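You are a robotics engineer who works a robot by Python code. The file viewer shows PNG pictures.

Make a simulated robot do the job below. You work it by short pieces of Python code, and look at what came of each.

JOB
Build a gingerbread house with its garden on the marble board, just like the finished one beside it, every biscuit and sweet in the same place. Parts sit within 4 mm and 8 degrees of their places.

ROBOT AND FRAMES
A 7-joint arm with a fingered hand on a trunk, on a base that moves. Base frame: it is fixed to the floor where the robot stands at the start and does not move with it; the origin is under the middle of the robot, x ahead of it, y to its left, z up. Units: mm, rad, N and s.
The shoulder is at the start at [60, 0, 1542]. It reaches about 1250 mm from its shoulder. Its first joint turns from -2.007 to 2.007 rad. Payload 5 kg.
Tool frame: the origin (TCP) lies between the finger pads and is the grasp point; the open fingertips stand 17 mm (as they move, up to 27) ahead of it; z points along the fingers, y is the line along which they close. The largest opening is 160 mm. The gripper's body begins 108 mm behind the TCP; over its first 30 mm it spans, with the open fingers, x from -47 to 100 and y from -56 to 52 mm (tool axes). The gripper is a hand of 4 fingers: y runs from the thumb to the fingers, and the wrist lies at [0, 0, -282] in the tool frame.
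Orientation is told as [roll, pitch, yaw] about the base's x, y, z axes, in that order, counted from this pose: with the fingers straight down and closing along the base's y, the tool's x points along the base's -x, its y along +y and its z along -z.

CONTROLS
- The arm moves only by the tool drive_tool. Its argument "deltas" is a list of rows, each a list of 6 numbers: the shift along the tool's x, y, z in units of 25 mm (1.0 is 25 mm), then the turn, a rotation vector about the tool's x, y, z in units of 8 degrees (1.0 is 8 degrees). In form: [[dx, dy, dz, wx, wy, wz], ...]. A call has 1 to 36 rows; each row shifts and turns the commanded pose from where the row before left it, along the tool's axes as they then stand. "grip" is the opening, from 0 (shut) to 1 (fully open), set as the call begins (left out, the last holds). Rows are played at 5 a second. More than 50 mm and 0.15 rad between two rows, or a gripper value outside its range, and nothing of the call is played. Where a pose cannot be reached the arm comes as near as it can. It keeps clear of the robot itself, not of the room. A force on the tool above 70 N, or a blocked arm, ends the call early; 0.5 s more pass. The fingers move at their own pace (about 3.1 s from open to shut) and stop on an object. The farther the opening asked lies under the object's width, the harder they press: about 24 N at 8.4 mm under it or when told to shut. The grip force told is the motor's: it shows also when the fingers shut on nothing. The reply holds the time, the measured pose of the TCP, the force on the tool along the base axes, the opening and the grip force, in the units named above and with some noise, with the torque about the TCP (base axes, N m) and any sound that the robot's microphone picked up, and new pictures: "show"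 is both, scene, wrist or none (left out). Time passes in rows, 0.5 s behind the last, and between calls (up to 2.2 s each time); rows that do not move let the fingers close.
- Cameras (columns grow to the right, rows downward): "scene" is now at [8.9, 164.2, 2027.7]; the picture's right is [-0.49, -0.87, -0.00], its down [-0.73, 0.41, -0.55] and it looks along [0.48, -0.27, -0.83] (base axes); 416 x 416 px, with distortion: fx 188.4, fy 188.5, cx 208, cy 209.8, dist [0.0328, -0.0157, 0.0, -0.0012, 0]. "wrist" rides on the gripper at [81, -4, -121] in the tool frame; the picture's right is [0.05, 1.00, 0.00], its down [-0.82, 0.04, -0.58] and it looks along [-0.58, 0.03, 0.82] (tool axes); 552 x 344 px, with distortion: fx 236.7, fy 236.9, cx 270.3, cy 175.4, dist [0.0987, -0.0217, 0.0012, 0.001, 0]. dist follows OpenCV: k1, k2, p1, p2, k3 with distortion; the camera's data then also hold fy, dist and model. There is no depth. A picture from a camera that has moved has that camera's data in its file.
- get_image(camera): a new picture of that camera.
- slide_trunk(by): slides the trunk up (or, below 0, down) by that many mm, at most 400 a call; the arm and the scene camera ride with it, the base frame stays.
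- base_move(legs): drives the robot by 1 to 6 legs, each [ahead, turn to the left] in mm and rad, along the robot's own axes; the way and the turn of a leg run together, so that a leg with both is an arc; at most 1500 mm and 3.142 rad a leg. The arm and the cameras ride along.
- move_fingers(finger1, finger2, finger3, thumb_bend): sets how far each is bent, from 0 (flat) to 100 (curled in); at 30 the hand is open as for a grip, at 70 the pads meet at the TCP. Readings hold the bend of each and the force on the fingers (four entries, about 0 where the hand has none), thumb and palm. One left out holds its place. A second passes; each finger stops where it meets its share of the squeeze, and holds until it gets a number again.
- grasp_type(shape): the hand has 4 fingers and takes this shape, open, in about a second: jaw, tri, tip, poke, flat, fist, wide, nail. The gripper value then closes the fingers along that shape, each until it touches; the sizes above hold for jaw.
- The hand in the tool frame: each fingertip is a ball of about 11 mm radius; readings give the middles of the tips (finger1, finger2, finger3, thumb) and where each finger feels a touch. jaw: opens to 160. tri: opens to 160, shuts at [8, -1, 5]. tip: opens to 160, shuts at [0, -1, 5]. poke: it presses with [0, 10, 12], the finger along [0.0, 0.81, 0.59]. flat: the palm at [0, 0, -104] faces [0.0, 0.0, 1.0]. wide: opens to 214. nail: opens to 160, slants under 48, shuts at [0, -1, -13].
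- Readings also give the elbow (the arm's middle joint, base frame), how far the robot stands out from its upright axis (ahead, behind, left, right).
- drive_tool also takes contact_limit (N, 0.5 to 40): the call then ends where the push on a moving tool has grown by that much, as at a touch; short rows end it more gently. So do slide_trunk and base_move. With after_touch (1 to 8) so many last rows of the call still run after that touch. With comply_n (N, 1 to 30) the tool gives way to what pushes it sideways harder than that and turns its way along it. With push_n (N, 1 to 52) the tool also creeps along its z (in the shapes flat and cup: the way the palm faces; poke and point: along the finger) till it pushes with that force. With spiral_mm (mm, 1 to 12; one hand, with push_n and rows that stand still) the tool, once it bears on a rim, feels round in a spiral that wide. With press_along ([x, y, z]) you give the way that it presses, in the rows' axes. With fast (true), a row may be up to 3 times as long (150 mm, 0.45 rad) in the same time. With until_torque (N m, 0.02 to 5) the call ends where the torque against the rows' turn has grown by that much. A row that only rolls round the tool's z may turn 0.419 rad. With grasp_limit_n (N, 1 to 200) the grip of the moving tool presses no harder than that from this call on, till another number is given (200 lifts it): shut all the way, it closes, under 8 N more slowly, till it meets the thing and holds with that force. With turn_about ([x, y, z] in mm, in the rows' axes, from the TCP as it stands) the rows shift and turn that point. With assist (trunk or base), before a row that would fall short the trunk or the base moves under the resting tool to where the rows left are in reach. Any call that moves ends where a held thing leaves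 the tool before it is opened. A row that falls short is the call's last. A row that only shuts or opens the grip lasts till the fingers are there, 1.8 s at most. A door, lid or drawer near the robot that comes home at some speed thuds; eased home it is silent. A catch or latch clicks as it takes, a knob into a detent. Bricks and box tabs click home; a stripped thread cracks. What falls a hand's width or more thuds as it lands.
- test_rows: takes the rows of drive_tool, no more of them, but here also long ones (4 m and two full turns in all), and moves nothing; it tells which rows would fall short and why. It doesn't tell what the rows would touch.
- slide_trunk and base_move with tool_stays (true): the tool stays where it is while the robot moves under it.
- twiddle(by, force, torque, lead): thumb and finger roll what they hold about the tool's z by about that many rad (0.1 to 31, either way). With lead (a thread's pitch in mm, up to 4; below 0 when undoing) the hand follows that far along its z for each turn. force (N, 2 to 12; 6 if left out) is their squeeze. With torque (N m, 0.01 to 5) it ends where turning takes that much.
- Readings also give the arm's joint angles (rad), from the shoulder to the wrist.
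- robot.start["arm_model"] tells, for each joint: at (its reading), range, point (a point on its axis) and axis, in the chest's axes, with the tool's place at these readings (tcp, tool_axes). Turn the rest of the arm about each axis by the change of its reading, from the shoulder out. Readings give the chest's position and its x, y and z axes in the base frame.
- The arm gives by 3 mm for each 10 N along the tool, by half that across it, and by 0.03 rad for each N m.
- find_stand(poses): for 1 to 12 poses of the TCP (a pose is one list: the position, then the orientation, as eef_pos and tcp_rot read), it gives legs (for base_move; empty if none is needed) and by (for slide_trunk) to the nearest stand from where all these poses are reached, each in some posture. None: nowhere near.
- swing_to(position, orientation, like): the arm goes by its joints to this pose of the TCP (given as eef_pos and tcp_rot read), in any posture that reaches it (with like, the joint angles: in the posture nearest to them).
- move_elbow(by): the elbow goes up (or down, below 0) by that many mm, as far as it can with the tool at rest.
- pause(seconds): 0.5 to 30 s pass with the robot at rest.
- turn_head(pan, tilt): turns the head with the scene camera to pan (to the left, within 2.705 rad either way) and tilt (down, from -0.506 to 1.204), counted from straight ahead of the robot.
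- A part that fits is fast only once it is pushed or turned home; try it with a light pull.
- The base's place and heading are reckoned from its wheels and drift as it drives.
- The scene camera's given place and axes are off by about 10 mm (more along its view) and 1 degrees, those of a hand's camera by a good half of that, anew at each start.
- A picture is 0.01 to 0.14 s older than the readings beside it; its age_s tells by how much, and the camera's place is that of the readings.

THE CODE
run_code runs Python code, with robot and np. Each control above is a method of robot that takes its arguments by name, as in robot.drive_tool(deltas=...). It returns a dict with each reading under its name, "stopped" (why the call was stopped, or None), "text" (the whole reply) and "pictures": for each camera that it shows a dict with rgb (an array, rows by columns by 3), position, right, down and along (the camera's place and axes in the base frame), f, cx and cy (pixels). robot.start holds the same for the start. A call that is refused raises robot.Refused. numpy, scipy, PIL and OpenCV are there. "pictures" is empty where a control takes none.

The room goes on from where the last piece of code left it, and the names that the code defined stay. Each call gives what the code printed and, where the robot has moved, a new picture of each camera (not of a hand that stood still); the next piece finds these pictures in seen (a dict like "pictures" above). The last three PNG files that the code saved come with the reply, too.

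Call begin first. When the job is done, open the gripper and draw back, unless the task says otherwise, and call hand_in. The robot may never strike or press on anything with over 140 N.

Request:
begin()

```text
The code runs in /workdir/runs/start0.
clock: 0.0
eef_pos: [284.0, -675.6, 1094.8]
tcp_rot: [-0.001, -0.001, 0.0]
force: [0.2, 1.3, -0.7]
wrist_torque: [0.01, -0.02, 0.0]
grip_width: 159.8
gripper_force: 0.0
shape: jaw
bend: [30.0, 30.0, 30.0, 30.0]
finger forces: [0.0, 0.0, 0.0, 0.1, 0.0, 0.1]
fingertips: [[29.7, 90.0, 6.9], [-0.1, 90.2, 7.3], [-30.3, 89.8, 7.6], [0.2, -92.5, 4.1]]
joint angles: [1.674, 1.157, 0.618, 1.6, 2.19, -0.71, 0.991]
elbow: [37.2, -469.3, 1709.7]
trunk travel left (down, up): [-897.0, 93.0]
robot x, y, heading: [2.7, 0.9, 0.003]
stands out: [354.0, 310.0, 350.0, 784.0]
chest position: [-0.2, -1.2, 1541.4]
chest axes: [[1.0, 0.0, 0.0], [0.0, 1.0, 0.0003], [0.0, -0.0003, 1.0]]
head pan, tilt: [-0.51, 0.986]
at 0 s; pictures: scene, wrist
```

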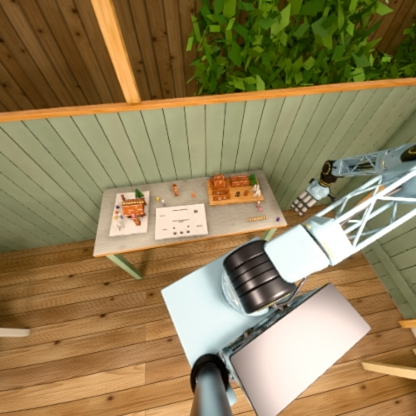

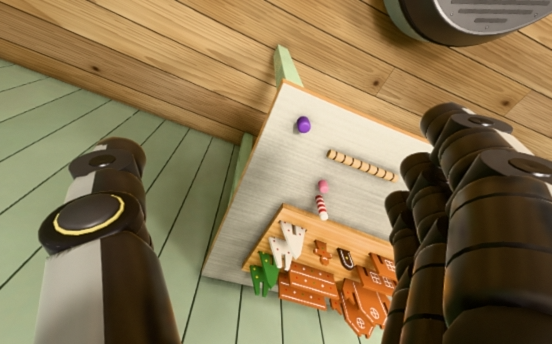

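```python
import json
s=robot.start
for k,v in s.items():
    if k not in('pictures','text'): print(k, v)
from PIL import Image
for c,p in s['pictures'].items():
    print(c,{k:v for k,v in p.items() if k!='rgb'})
im=Image.fromarray(s['pictures']['scene']['rgb']).crop((80,150,300,280)).resize((1320,780),Image.LANCZOS); im.save('a.png')
im=Image.fromarray(s['pictures']['wrist']['rgb']).resize((1380,860),Image.LANCZOS); im.save('b.png')
```

```text
stopped None
clock 0.0
eef_pos [284.0, -675.6, 1094.8]
tcp_rot [-0.001, -0.001, 0.0]
force [0.2, 1.3, -0.7]
wrist_torque [0.01, -0.02, 0.0]
grip_width 159.8
gripper_force 0.0
shape jaw
bend [30.0, 30.0, 30.0, 30.0]
finger forces [0.0, 0.0, 0.0, 0.1, 0.0, 0.1]
fingertips [[29.7, 90.0, 6.9], [-0.1, 90.2, 7.3], [-30.3, 89.8, 7.6], [0.2, -92.5, 4.1]]
joint angles [1.674, 1.157, 0.618, 1.6, 2.19, -0.71, 0.991]
elbow [37.2, -469.3, 1709.7]
trunk travel left (down, up) [-897.0, 93.0]
robot x, y, heading [2.7, 0.9, 0.003]
stands out [354.0, 310.0, 350.0, 784.0]
chest position [-0.2, -1.2, 1541.4]
chest axes [[1.0, 0.0, 0.0], [0.0, 1.0, 0.0003], [0.0, -0.0003, 1.0]]
head pan, tilt [-0.51, 0.986]
arm_model {'at': [1.67325, 1.15785, 0.61802, 1.60134, 2.18986, -0.71, 0.9917], 'range': [[-1.95477, 1.95477], [-0.31416, 2.70526], [-2.56563, 2.56563], [0.03491, 2.56563], [-2.86234, 2.86234], [-2.00713, 2.00713], [-3.00197, 3.00197]], 'point': [[60.0, 0.4, -99.9], [60.0, 0.4, 0.1], [45.9, -136.0, 60.2], [36.7, -471.0, 168.2], [113.8, -563.5, 72.8], [284.7, -675.3, -164.8], [284.7, -675.3, -234.8]], 'axis': [[0.0, -0.0003, -1.0], [0.9948, -0.1023, 0.0], [-0.0937, -0.9111, 0.4015], [0.8345, 0.148, 0.5307], [0.5455, -0.3568, -0.7583], [-0.5471, -0.8371, 0.0003], [-0.0001, -0.0003, -1.0]], 'slides': [False, False, False, False, False, False, False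], 'tcp': [284.7, -675.4, -446.6], 'tool_axes': [[-1.0, -0.0003, 0.0001], [-0.0003, 1.0, -0.0003], [-0.0001, -0.0003, -1.0]]}
scene {'position': array([   8.9,  164.2, 2027.7]), 'right': array([-4.876e-01, -8.731e-01, -2.000e-04]), 'down': array([-0.728 ,  0.4067, -0.5519]), 'along': array([ 0.482 , -0.269 , -0.8339]), 'f': 188.4, 'cx': 208.0, 'cy': 209.8, 'fy': 188.5, 'dist': array([ 0.0328, -0.0157,  0.    , -0.0012,  0.    ]), 'model': 'radial', 'age_s': 0.022}
wrist {'position': array([ 203.2, -679.6, 1214.2]), 'right': array([-0.0521,  0.9987,  0.001 ]), 'down': array([0.8159, 0.0419, 0.5766]), 'along': array([ 0.5758,  0.031 , -0.817 ]), 'f': 236.7, 'cx': 270.3, 'cy': 175.4, 'fy': 236.9, 'dist': array([ 0.0987, -0.0217,  0.0012,  0.001 ,  0.    ]), 'model': 'radial', 'age_s': 0.04}
at 0 s; pictures: a.png, b.png
```

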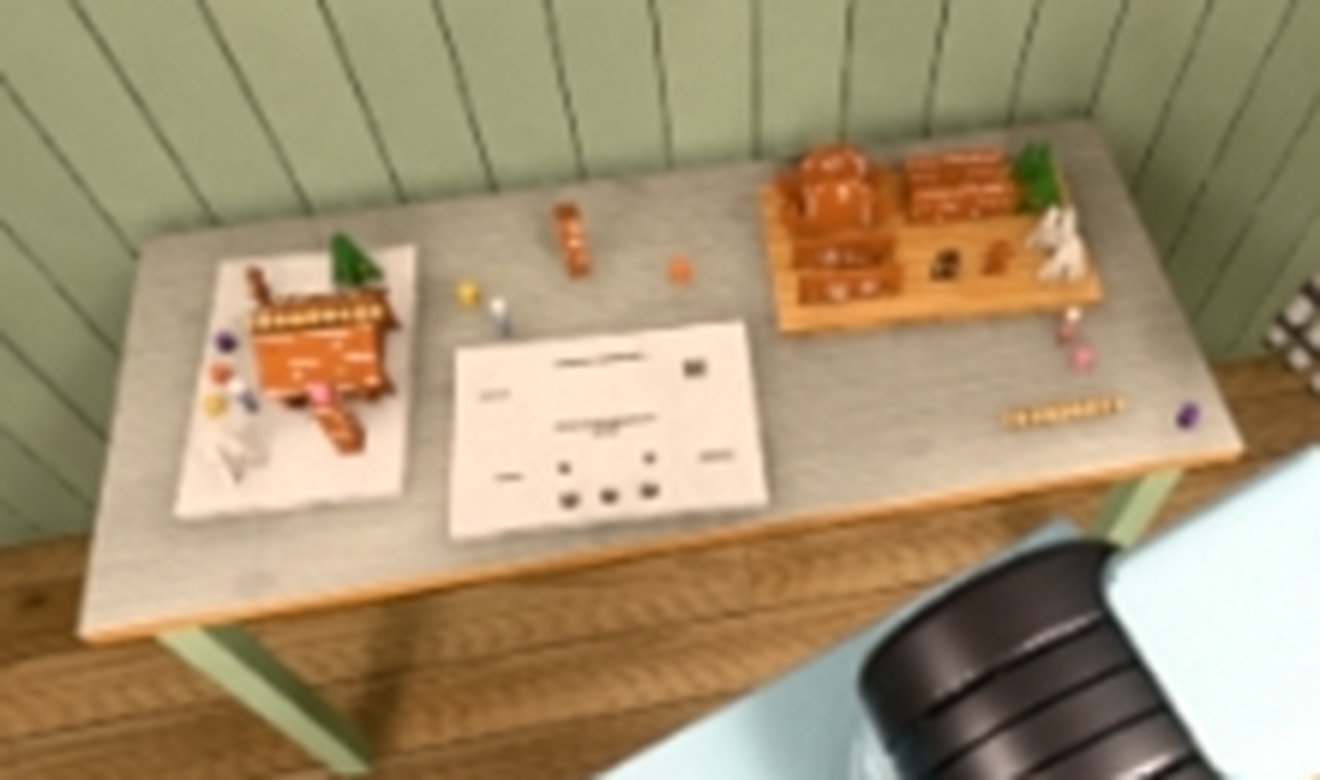

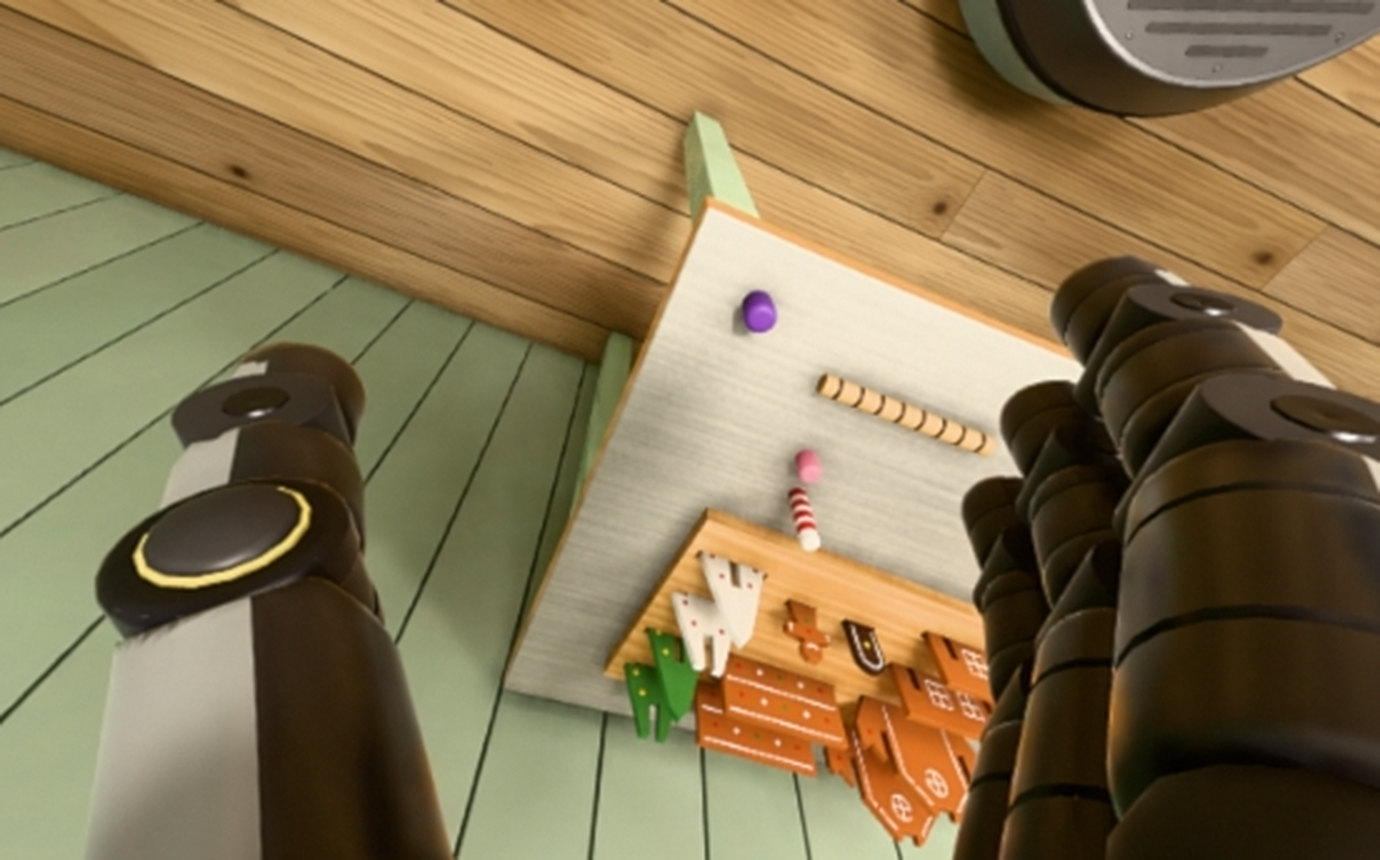

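```python
lib = r'''
import numpy as np, cv2, pickle, os
from PIL import Image, ImageDraw
from scipy.spatial.transform import Rotation as Rot
np.set_printoptions(precision=2, suppress=True, linewidth=160)
R0=np.array([[-1,0,0],[0,1,0],[0,0,-1.]])
def rpy2R(r): return Rot.from_euler('xyz',r).as_matrix()@R0
def R2rpy(R): return Rot.from_matrix(R@R0.T).as_euler('xyz')
def Kof(p): return np.array([[p['f'],0,p['cx']],[0,p.get('fy',p['f']),p['cy']],[0,0,1.]])
def camR(p):
    M=np.array([p['right'],p['down'],p['along']],float).T
    U,_,V=np.linalg.svd(M); return U@V
def ray(p,uv):
    n=cv2.undistortPointsIter(np.array([[uv]],float),Kof(p),np.array(p['dist'],float),None,None,(cv2.TERM_CRITERIA_COUNT,50,1e-9))[0,0]
    d=camR(p)@np.array([n[0],n[1],1.]); return np.array(p['position'],float),d/np.linalg.norm(d)
def proj(p,X):
    X=np.atleast_2d(np.array(X,float)); Y=(X-np.array(p['position']))@camR(p)
    return cv2.projectPoints(Y,np.zeros(3),np.zeros(3),Kof(p),np.array(p['dist'],float))[0][:,0]
def onz(p,uv,z):
    o,d=ray(p,uv); return o+d*(z-o[2])/d[2]
def tri(obs):
    A=np.zeros((3,3));b=np.zeros(3)
    for p,uv in obs:
        o,d=ray(p,uv);M=np.eye(3)-np.outer(d,d);A+=M;b+=M@o
    X=np.linalg.solve(A,b)
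    return X,[float(np.round(np.linalg.norm(proj(p,X)[0]-uv),2)) for p,uv in obs]
'''
open('lib.py','w').write(lib); exec(lib)
S=s['pictures']['scene'];W=s['pictures']['wrist']
def sc(x,y): return (80+(x+.5)/6-.5,150+(y+.5)/6-.5)
def wr(x,y): return ((x+.5)/2.5-.5,(y+.5)/2.5-.5)
print(tri([(S,sc(1188,415)),(W,wr(759,312))]))
print(tri([(S,sc(1243,450)),(W,wr(710,200))]))
print(tri([(S,sc(1095,120)),(W,wr(505,688))]))
print(tri([(S,sc(1102,297)),(W,wr(708,510))]))
```

```text
(array([ 367.51, -617.34,  846.01]), [1.29, 5.71])
(array([ 302.74, -653.78,  831.74]), [1.27, 6.25])
(array([ 839.45, -845.26,  821.74]), [0.91, 3.17])
(array([ 560.49, -638.76,  834.84]), [1.8, 6.48])
at 0 s; pictures: none, as the robot has not moved
```

```python
for n,uv in dict(FL=(82,637),FR=(1243,450),BR=(1095,120),BL=(145,238),bFL=(450,540),bFR=(768,503),bBR=(745,320),bBL=(455,348),mFL=(177,517),mFR=(403,495),mBR=(417,245),mBL=(220,262),rFL=(780,333),rFR=(1102,297),rBL=(762,188)).items():
    print(n,onz(S,sc(*uv),830))
```

```text
FL [752.02 602.5  830.  ]
FR [ 312.18 -656.17  830.  ]
BR [ 839.91 -847.72  830.  ]
BL [1289.03  419.66  830.  ]
bFL [665.87 218.18 830.  ]
bFR [ 528.65 -122.47  830.  ]
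bBR [ 773.59 -224.56  830.  ]
bBL [915.27 119.47 830.  ]
mFL [847.   480.82 830.  ]
mFR [747.19 245.96 830.  ]
mBR [1100.29  104.39  830.  ]
mBL [1199.03  342.71  830.  ]
rFL [ 733.4  -254.21  830.  ]
rFR [ 576.71 -653.    830.  ]
rBL [ 963.17 -354.76  830.  ]
at 0 s; pictures: none, as the robot has not moved
```

```python
lib2 = r'''
TH=-0.337
def Rz(a): return Rot.from_euler('z',a).as_matrix()
def T2B(p): return Rz(TH)@np.array(p,float)
def B2T(p): return np.array(p,float)@Rz(TH)
def toolR(yaw=0,pitch=0,roll=0):
    # degrees, in the table frame
    return Rz(TH)@Rot.from_euler('xyz',[roll,pitch,yaw],degrees=True).as_matrix()@R0
class St: pass
st=St()
def upd(r):
    st.r=r
    if 'eef_pos' in r:
        st.p=np.array(r['eef_pos'],float); st.R=rpy2R(r['tcp_rot'])
    return r
def brief(r=None):
    r=r or st.r
    e=Rot.from_matrix(Rz(-TH)@rpy2R(r['tcp_rot'])@R0.T).as_euler('xyz',degrees=True)
    print('T',B2T(r['eef_pos']),'rpy',e,'F',B2T(r['force']),'w',r['grip_width'],'gf',r['gripper_force'],'ff',r.get('finger forces'),'stop',r['stopped'],'t',r['clock'], *[ (k,r[k]) for k in r if 'sound' in k or 'heard' in k])
def mkrows(p0,Ra,p1,Rb,step=30,rstep=0.1,n=None):
    rv=Rot.from_matrix(Ra.T@Rb).as_rotvec(); d=np.array(p1,float)-p0
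    if n is None: n=max(1,int(np.ceil(max(np.linalg.norm(d)/step,np.linalg.norm(rv)/rstep))))
    rows=[];R=Ra.copy()
    for i in range(n):
        rows.append(list(R.T@d/n/25)+list(rv/n/np.radians(8)))
        R=R@Rot.from_rotvec(rv/n).as_matrix()
    return [[float(x) for x in r] for r in rows]
def moveB(p1,Rb=None,step=30,rstep=0.1,settle=0,v=True,**kw):
    if Rb is None: Rb=st.R
    rows=mkrows(st.p,st.R,p1,Rb,step,rstep)+[[0]*6]*settle
    while rows:
        r=upd(robot.drive_tool(deltas=rows[:36],**kw)); rows=rows[36:]
        if r['stopped']: break
    if v or r['stopped']: brief(r)
    return r
def move(pT,R=None,**kw): return moveB(T2B(pT),R,**kw)
def test(pT,R):
    return robot.test_rows(deltas=mkrows(st.p,st.R,T2B(pT),R,n=12))['text']
shots={}
def snap(name,cam='wrist'):
    r=robot.get_image(camera=cam)
    p=r['pictures'][cam]; p=dict(p); p['tcp']=st.p.copy(); p['tR']=st.R.copy(); shots[name]=p
    pickle.dump(p,open('shot_%s.pkl'%name,'wb'))
    return p
'''
open('lib2.py','w').write(lib2); exec(lib2)
upd(robot.start); brief()
for n,p in dict(board=(720,-2,830),model=(973,293,830),rack=(770,-504,830)).items(): print(n,B2T(p))
for pT in [(680,236,1100),(700,600,1100),(980,-400,900),(980,-100,900),(900,450,850)]:
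    print(pT, robot.find_stand(poses=[list(T2B(pT))+list(R2rpy(toolR()))])['text'])
print(test((600,-250,1150),toolR()))
```

```text
T [ 491.42 -543.69 1094.8 ] rpy [-0.06 -0.06 19.31] F [-0.24  1.29 -0.7 ] w 159.8 gf 0.0 ff [0.0, 0.0, 0.0, 0.1, 0.0, 0.1] stop None t 0.0
board [680.16 236.19 830.  ]
model [821.39 598.25 830.  ]
rack [ 893.34 -221.04  830.  ]
(680, 236, 1100) legs: []
by: 0.0
(700, 600, 1100) legs: [[0.0, 0.785], [106.1, 0.0], [0.0, -0.785]]
by: -100.0
(980, -400, 900) legs: [[0.0, -0.785], [318.2, 0.0], [0.0, 0.785]]
by: -100.0
(980, -100, 900) legs: [[0.0, -0.321], [237.2, 0.0], [0.0, 0.321]]
by: -100.0
(900, 450, 850) legs: [[225.0, 0.0]]
by: -200.0
every row is in reach
fingertips at the last pose, as now bent (base frame): [[486.0, -340.0, 1143.0], [514.0, -350.0, 1143.0], [542.0, -359.0, 1143.0], [454.0, -521.0, 1146.0]]
at 0 s; pictures: scene, wrist
```

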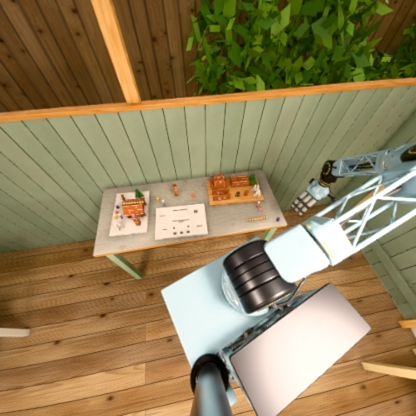

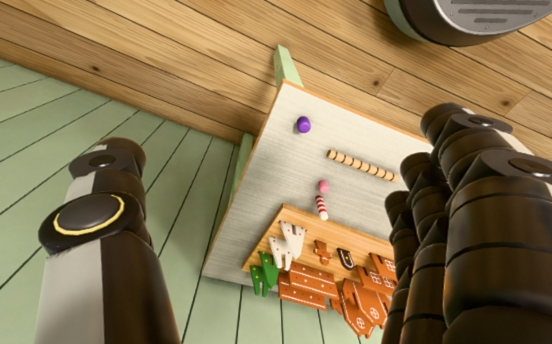

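```python
def view(name,out=None,scale=2.5,crop=None,rot=True):
    p=shots[name]; im=Image.fromarray(p['rgb'])
    if crop: im=im.crop(crop)
    im=im.resize((int(im.width*scale),int(im.height*scale)),Image.BICUBIC)
    if rot: im=im.rotate(180)
    im.save(out or name+'.png')
upd(robot.grasp_type(shape='wide'))
move((640,-230,1130),toolR(),settle=2); snap('r0'); view('r0')
move((640,230,1130),toolR(),settle=2); snap('b0'); view('b0')
print(st.r['text'])
```

```text
T [ 638.27 -229.46 1129.7 ] rpy [-0.17 -0.17  0.23] F [-0.16 -0.16 -0.3 ] w 212.3 gf 0.1 ff [0.0, 0.0, 0.0, 0.0, 0.1, 0.1] stop None t 4.2
T [ 644.5  229.1 1130.5] rpy [0.23 0.34 0.06] F [-0.04  0.41 -0.3 ] w 212.3 gf 0.1 ff [0.0, 0.0, 0.0, 0.0, 0.0, 0.0] stop None t 7.9
clock: 7.9
eef_pos: [684.0, 3.1, 1130.5]
tcp_rot: [0.004, 0.006, -0.336]
force: [0.1, 0.4, -0.3]
mean force: [0.29, 0.13, 0.12]
wrist_torque: [0.02, -0.03, 0.02]
grip_width: 212.3
gripper_force: 0.1
shape: wide
bend: [9.0, 9.0, 9.0, 0.0]
finger forces: [0.0, 0.0, 0.0, 0.0, 0.0, 0.0]
fingertips: [[30.0, 117.4, -11.0], [0.3, 117.0, -10.6], [-30.3, 117.4, -11.1], [-0.1, -120.0, -15.5]]
joint angles: [0.377, 0.962, 0.485, 1.876, 2.292, -0.529, 2.604]
elbow: [470.3, -139.5, 1794.8]
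joints allow a turn about the tool's z of: [0.873, -5.934]
trunk travel left (down, up): [-897.0, 93.0]
robot x, y, heading: [2.7, 0.9, 0.003]
stands out: [766.0, 310.0, 350.0, 350.0]
chest position: [0.9, -0.4, 1541.2]
chest axes: [[1.0, -0.0001, 0.0], [0.0001, 1.0, 0.0005], [0.0, -0.0005, 1.0]]
head pan, tilt: [-0.51, 0.986]
at 8 s; pictures: scene, wrist, r0.png, b0.png
```

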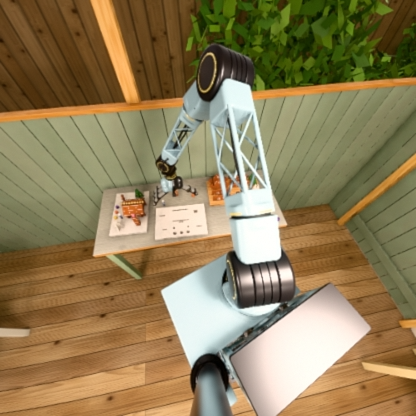

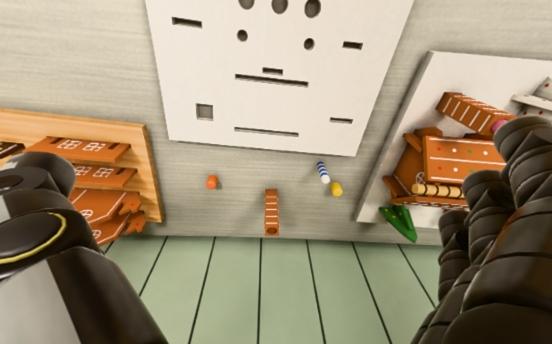

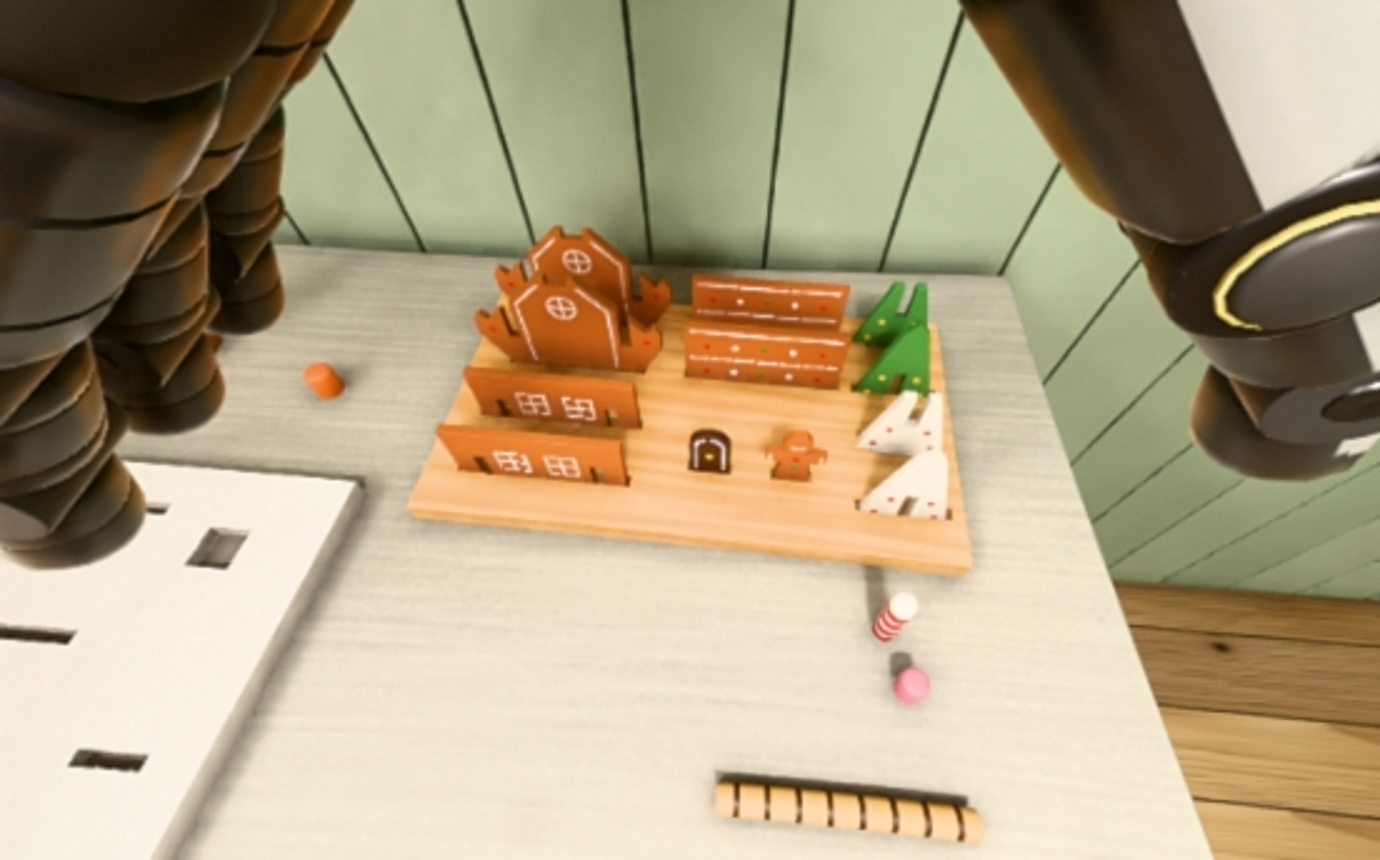

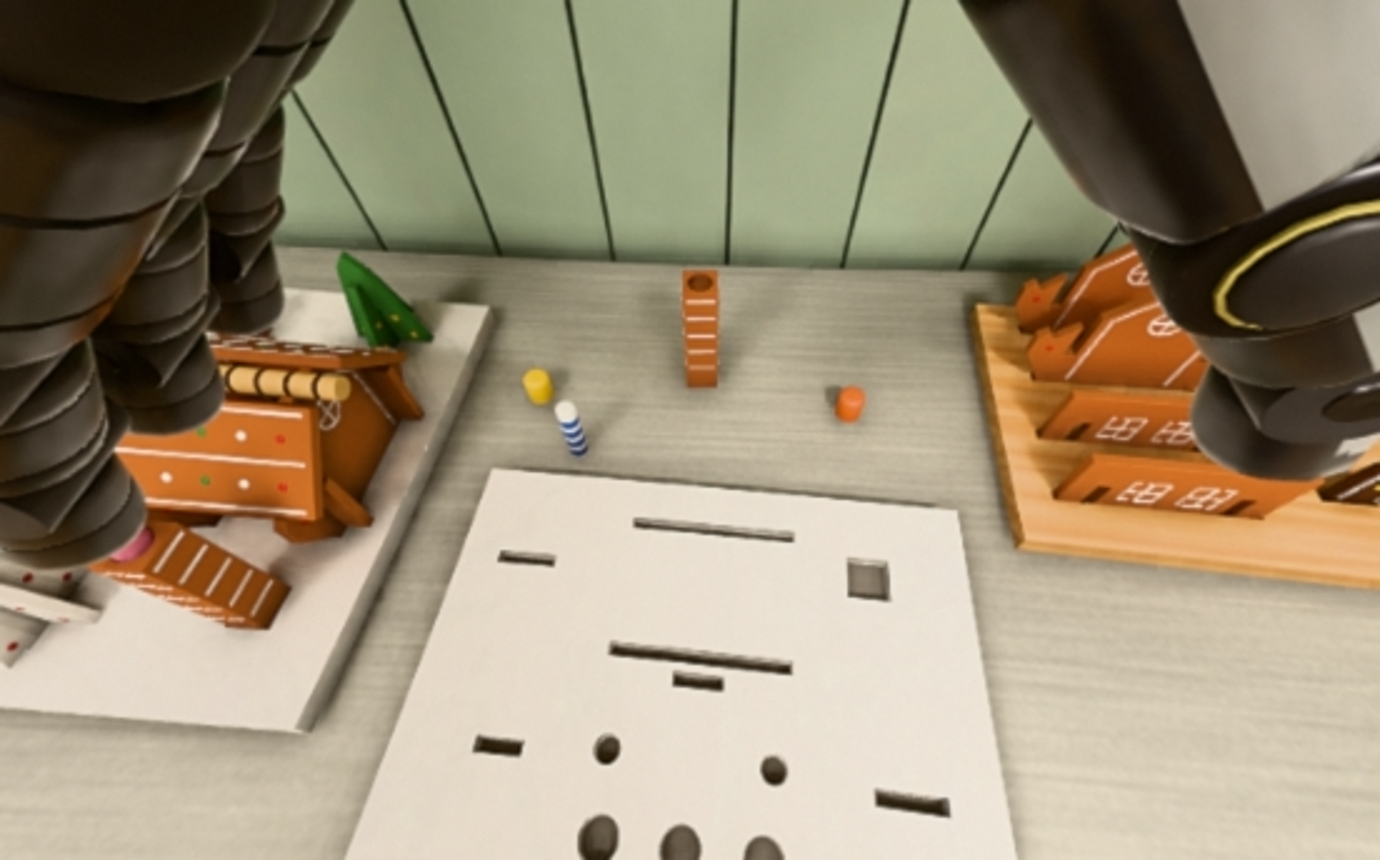

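```python
move((700,400,1150),toolR(60),settle=2); snap('m0'); view('m0')
move((680,300,1200),toolR(180,-35),settle=2); snap('self'); view('self')
print(st.r['joint angles'])
```

```text
T [ 698.26  401.36 1150.1 ] rpy [-0.23  0.17 59.82] F [ 0.15  0.48 -0.5 ] w 212.3 gf 0.1 ff [0.0, 0.1, 0.0, 0.0, 0.0, 0.0] stop None t 10.8
T [ 681.07  299.23 1200.9 ] rpy [  -0.29  -35.07 -179.98] F [-0.23  0.66  0.3 ] w 212.3 gf 0.0 ff [0.0, 0.0, 0.0, 0.0, 0.1, 0.0] stop None t 15.9
[0.543, 1.522, 1.248, 1.197, 2.236, -1.656, -0.66]
at 16 s; pictures: scene, wrist, m0.png, self.png
```

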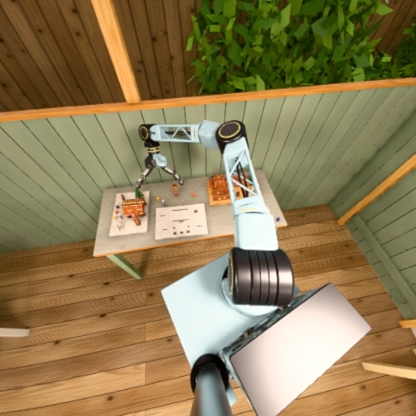

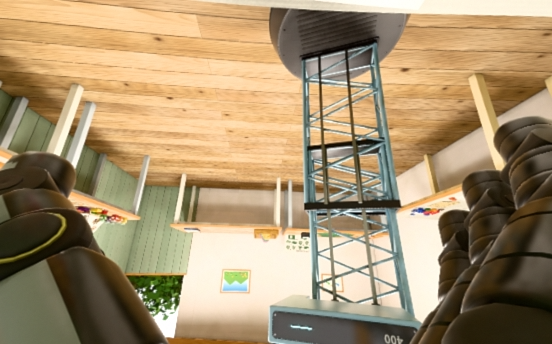

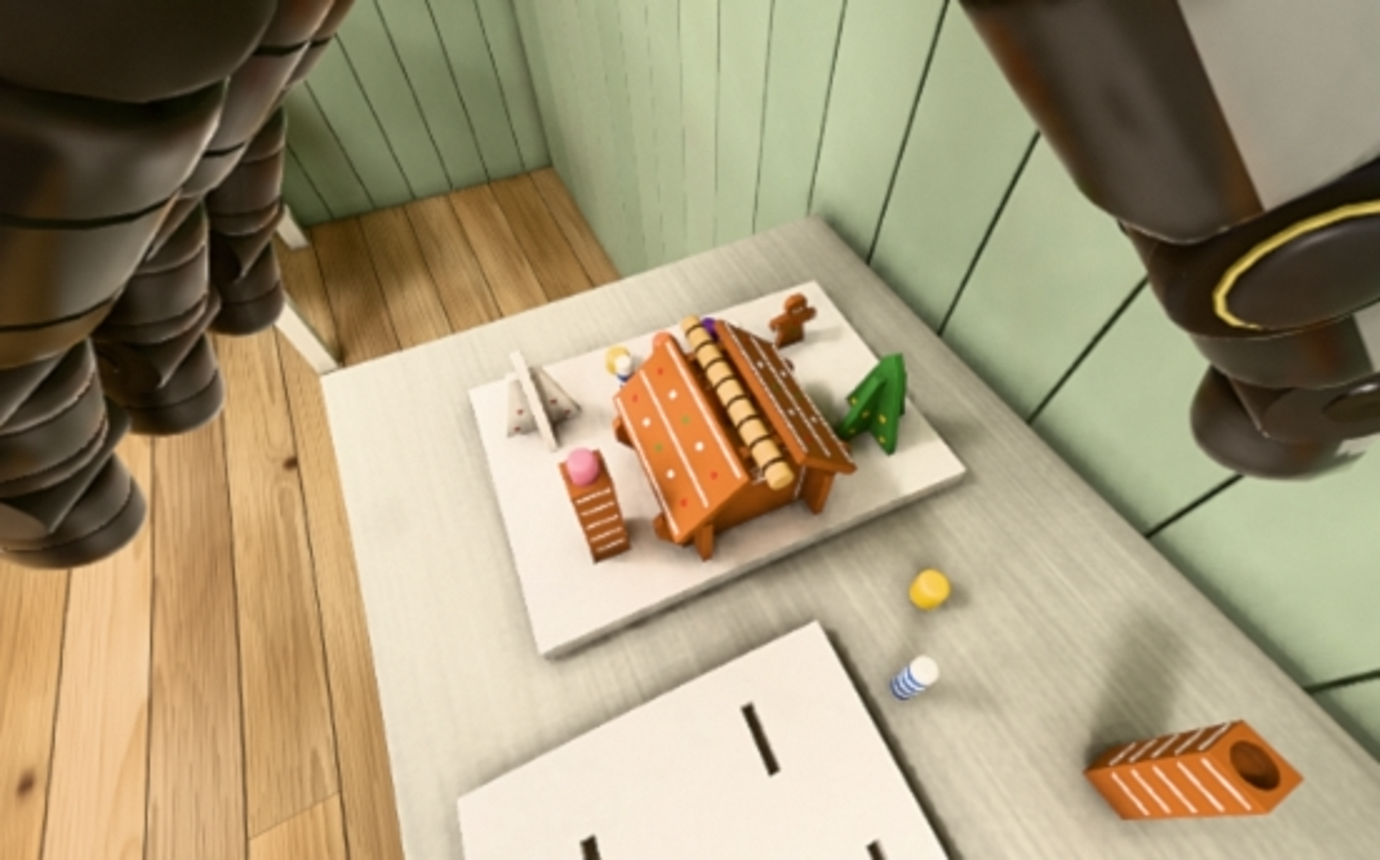

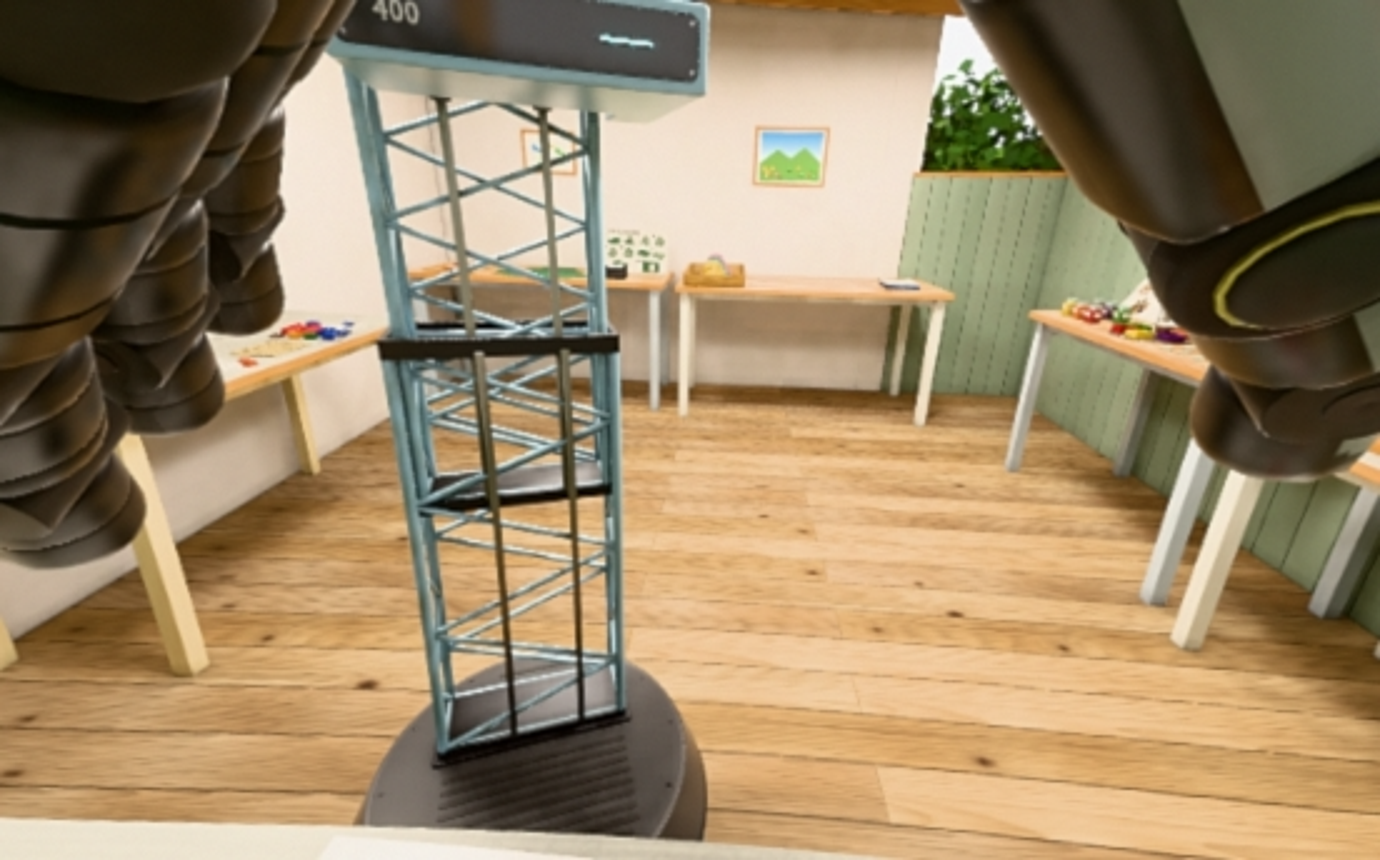

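```python
move((500,150,1220),toolR(60),settle=1)
r=upd(robot.base_move(legs=[[0,-0.337+0.99],[410,0],[0,-0.99]])); brief(); print(r['robot x, y, heading'], B2T(list(r['robot x, y, heading'][:2])+[0]))
```

```text
T [ 501.52  148.16 1217.8 ] rpy [-0.17  0.11 60.1 ] F [-1.93 -0.25  0.1 ] w 212.3 gf 0.0 ff [0.0, 0.0, 0.0, 0.1, 0.0, 0.0] stop None t 20.9
T [ 529.1   767.74 1218.2 ] rpy [-0.4   0.17 97.75] F [-0.48  0.15 -0.9 ] w 212.3 gf 0.0 ff [0.0, 0.0, 0.0, 0.1, 0.0, 0.0] stop stopped in leg 3: the robot was blocked (the scanner: something stands in the base's way); the commanded pose is now the measured one t 27.1
[327.9, 248.6, 0.663] [227.25 343.04   0.  ]
at 27 s; pictures: scene, wrist
```

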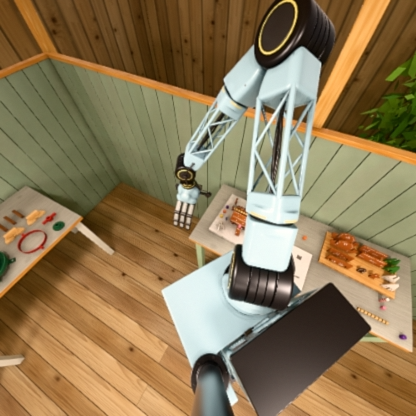

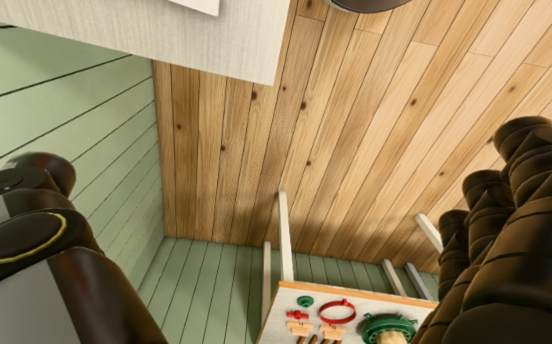

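```python
print(st.r['text'])
print(test((800,860,1130),toolR(-90)))
print(robot.find_stand(poses=[list(T2B((800,860,1130)))+list(R2rpy(toolR(-90)))])['text'])
print(test((800,860,1130),toolR(180)))
```

```text
clock: 27.1
eef_pos: [753.2, 549.6, 1218.2]
tcp_rot: [-0.007, 0.003, 1.369]
force: [-0.4, 0.3, -0.9]
wrist_torque: [-0.03, 0.02, -0.01]
grip_width: 212.3
gripper_force: 0.0
shape: wide
bend: [9.0, 9.0, 9.0, 0.0]
finger forces: [0.0, 0.0, 0.0, 0.1, 0.0, 0.0]
fingertips: [[30.0, 117.4, -11.0], [0.3, 117.0, -10.6], [-30.3, 117.4, -11.1], [-0.1, -120.0, -15.5]]
joint angles: [0.719, 0.75, 0.771, 2.32, 1.967, -0.548, 1.871]
elbow: [738.3, 293.3, 1887.5]
trunk travel left (down, up): [-897.0, 93.0]
robot x, y, heading: [327.9, 248.6, 0.663]
stands out: [621.0, 310.0, 350.0, 350.0]
chest position: [324.0, 251.0, 1542.1]
chest axes: [[0.7923, 0.6102, -0.0001], [-0.6102, 0.7923, 0.0], [0.0001, 0.0, 1.0]]
head pan, tilt: [-0.51, 0.986]
stops so far: 1
stopped in leg 3: the robot was blocked (the scanner: something stands in the base's way); the commanded pose is now the measured one
every row is in reach
fingertips at the last pose, as now bent (base frame): [[1159.0, 536.0, 1141.0], [1149.0, 508.0, 1141.0], [1139.0, 480.0, 1141.0], [926.0, 586.0, 1146.0]]
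legs: []
by: 0.0
every row is in reach
fingertips at the last pose, as now bent (base frame): [[1028.0, 426.0, 1141.0], [1000.0, 436.0, 1141.0], [972.0, 446.0, 1141.0], [1079.0, 660.0, 1146.0]]
at 27 s; pictures: scene, wrist
```

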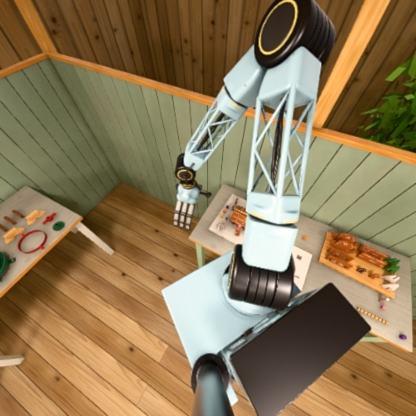

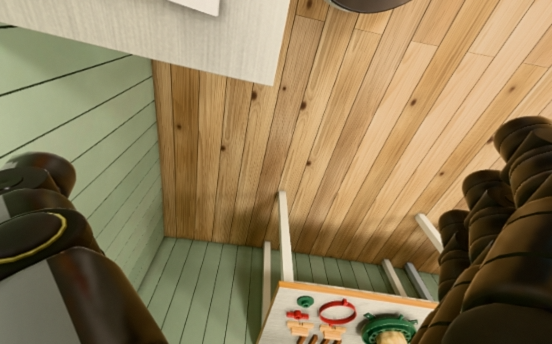

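```python
move((700,850,1180),toolR(185),v=False)
move((810,820,1120),toolR(270),settle=2); snap('m1'); view('m1')
move((810,840,1000),toolR(270,-15),settle=2); snap('m2'); view('m2')
print(st.r['joint angles'])
```

```text
T [ 809.91  819.71 1119.3 ] rpy [ -0.06   0.17 -90.13] F [-0.25  0.12 -0.7 ] w 212.3 gf 0.2 ff [0.0, 0.0, 0.1, 0.0, 0.0, 0.0] stop None t 34.4
T [ 810.09  841.6  1001.4 ] rpy [  0.23 -14.95 -89.78] F [-0.04  0.41 -0.6 ] w 212.3 gf 0.1 ff [0.0, 0.0, 0.1, 0.0, 0.0, 0.0] stop None t 36.2
[0.757, 1.515, 0.888, 1.349, 1.785, -1.185, -1.648]
at 36 s; pictures: scene, wrist, m1.png, m2.png
```

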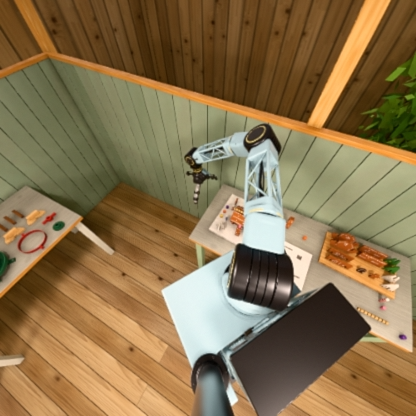

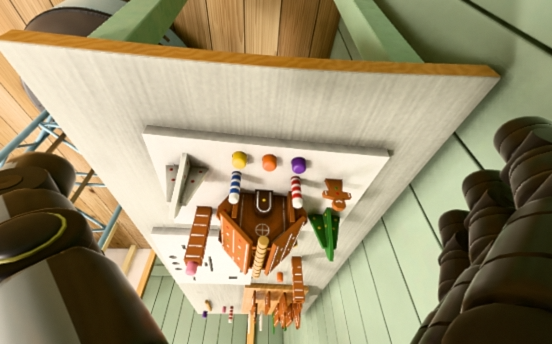

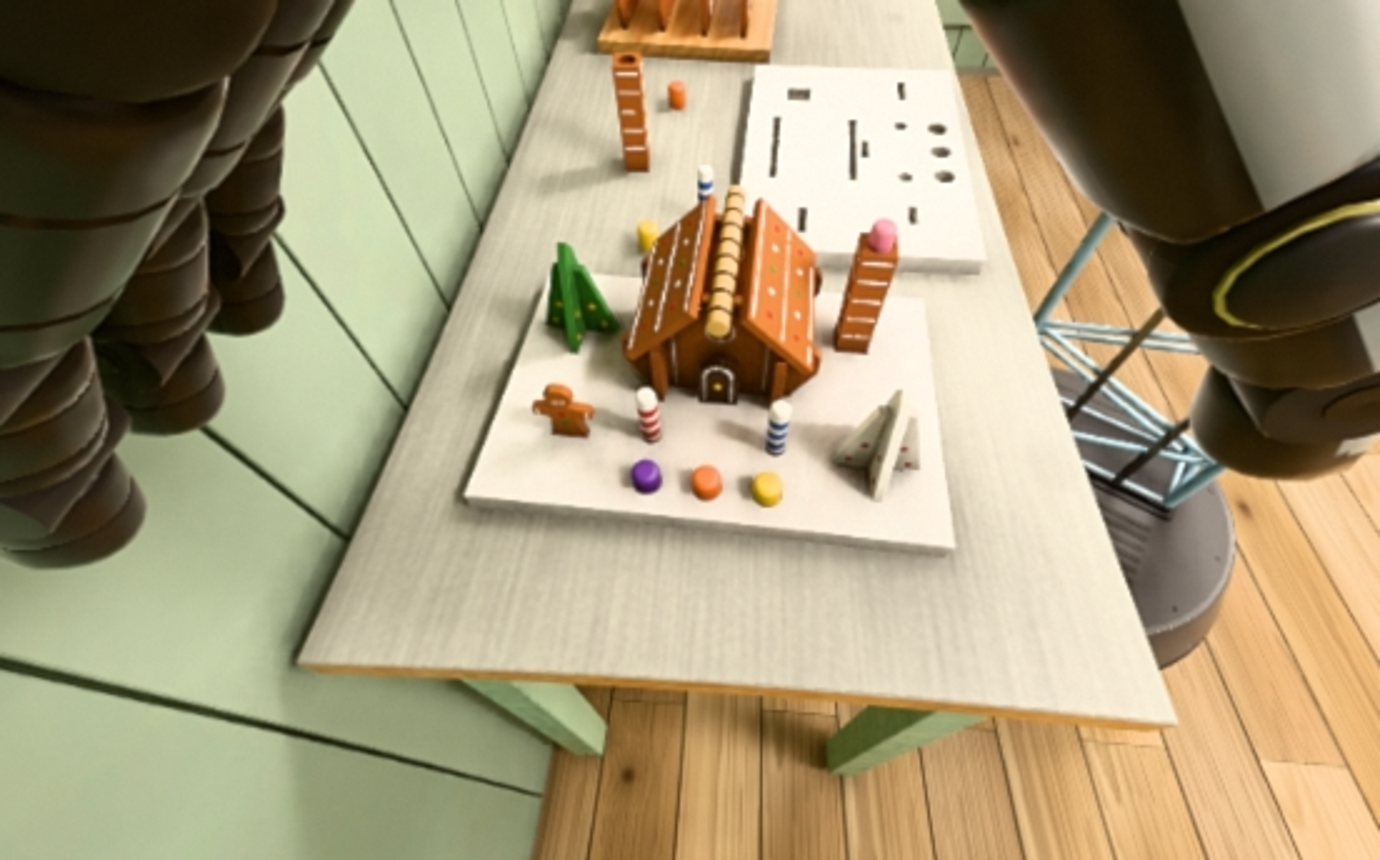

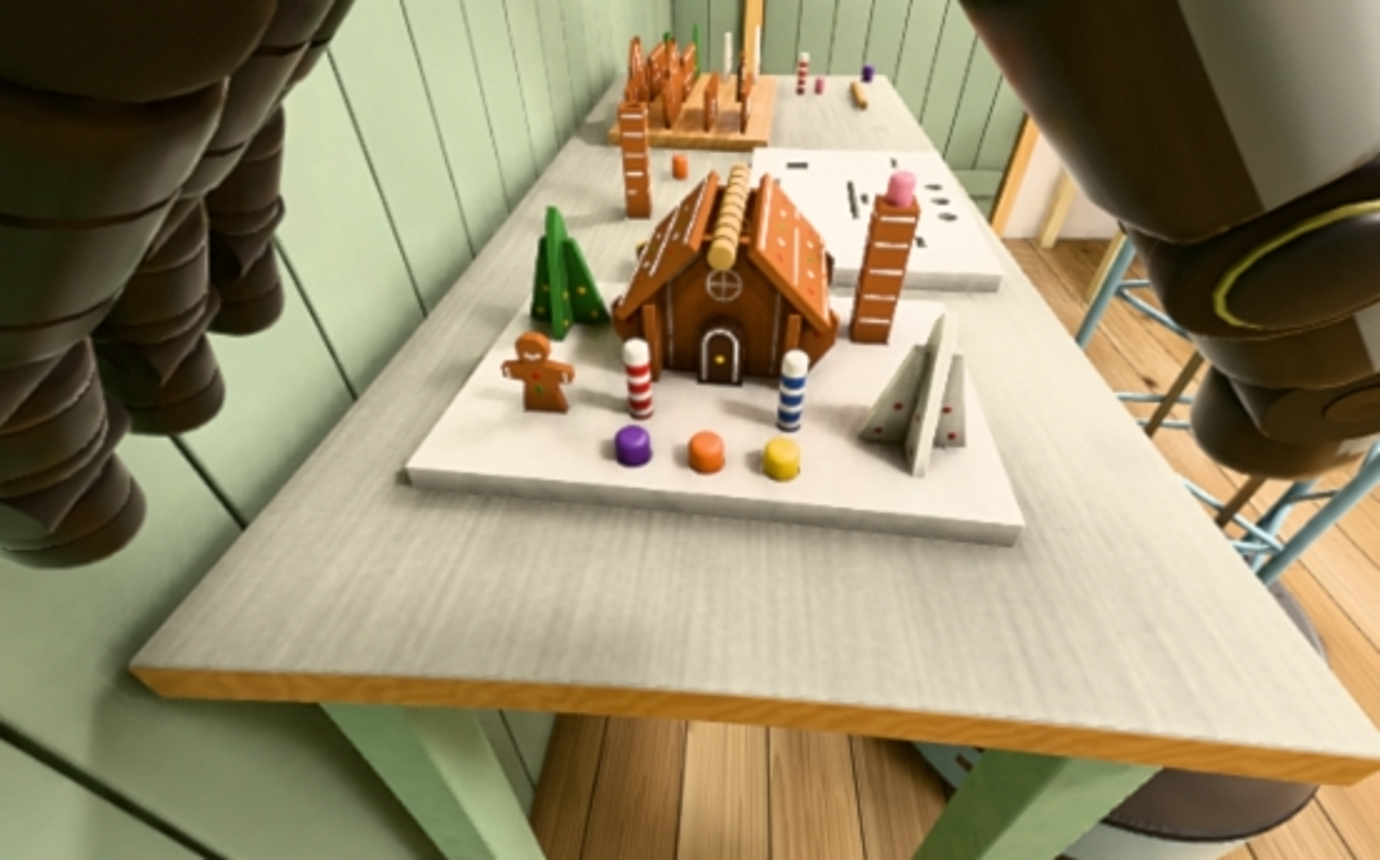

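```python
def vw(x,y,scale=2.5,crop=(0,0,552,344)):
    # pixel in a rotated view -> raw pixel
    return (crop[2]-(x+.5)/scale-.5, crop[3]-(y+.5)/scale-.5)
m1,m2=shots['m1'],shots['m2']
for n,a,b in [('tabFL',(298,660),(130,668)),('brdL',(464,495),(405,467)),('brdR',(954,546),(1024,526)),('pink',(883,228),(902,180)),('roll',(719,325),(721,255)),('green',(563,243),(553,208)),('white',(898,392),(946,314)),('doorL',(699,402),(697,382)),('purple',(646,471),(632,437))]:
    X,e=tri([(m1,vw(*a)),(m2,vw(*b))]); print(n,B2T(X),e)
```

```text
tabFL [1082.61  805.87  806.98] [1.33, 2.12]
brdL [998.08 692.45 833.67] [0.66, 0.85]
brdR [631.25 712.3  828.3 ] [0.14, 0.18]
pink [690.62 520.89 957.67] [0.22, 0.24]
roll [809.6  607.39 940.74] [0.57, 0.65]
green [936.58 514.63 929.86] [0.29, 0.31]
white [687.79 652.91 930.48] [1.22, 1.49]
doorL [824.52 598.04 838.18] [0.45, 0.52]
purple [860.8  673.66 848.96] [0.53, 0.65]
at 36 s; pictures: none, as the robot has not moved
```

```python
move((810,720,1010),toolR(270,-15),settle=2); snap('m3'); view('m3',scale=4,crop=(120,60,440,300))
move((810,640,1030),toolR(270,20),settle=2); snap('m4'); view('m4',scale=4,crop=(120,60,440,300))
move((810,560,1030),toolR(270,30),settle=2); snap('m5'); view('m5',scale=4,crop=(120,60,440,300))
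print(st.r['joint angles'])
```

```text
T [ 808.33  718.07 1010.6 ] rpy [ -0.06 -14.95 -90.18] F [ 0.16  0.16 -0.6 ] w 212.3 gf 0.0 ff [0.1, 0.0, 0.0, 0.0, 0.1, 0.1] stop None t 38.1
T [ 809.95  641.18 1029.2 ] rpy [  0.29  20.   -89.84] F [-0.86  0.33 -0.2 ] w 212.3 gf 0.0 ff [0.1, 0.1, 0.0, 0.0, 0.1, 0.0] stop None t 40.4
T [ 810.05  559.52 1029.7 ] rpy [ -0.23  29.97 -89.9 ] F [-0.95  0.3  -1.  ] w 212.3 gf 0.1 ff [0.0, 0.1, 0.2, 0.0, 0.0, 0.0] stop None t 41.8
[1.747, 1.56, 0.948, 1.913, 1.709, -0.517, -2.196]
at 42 s; pictures: scene, wrist, m3.png, m4.png, m5.png
```

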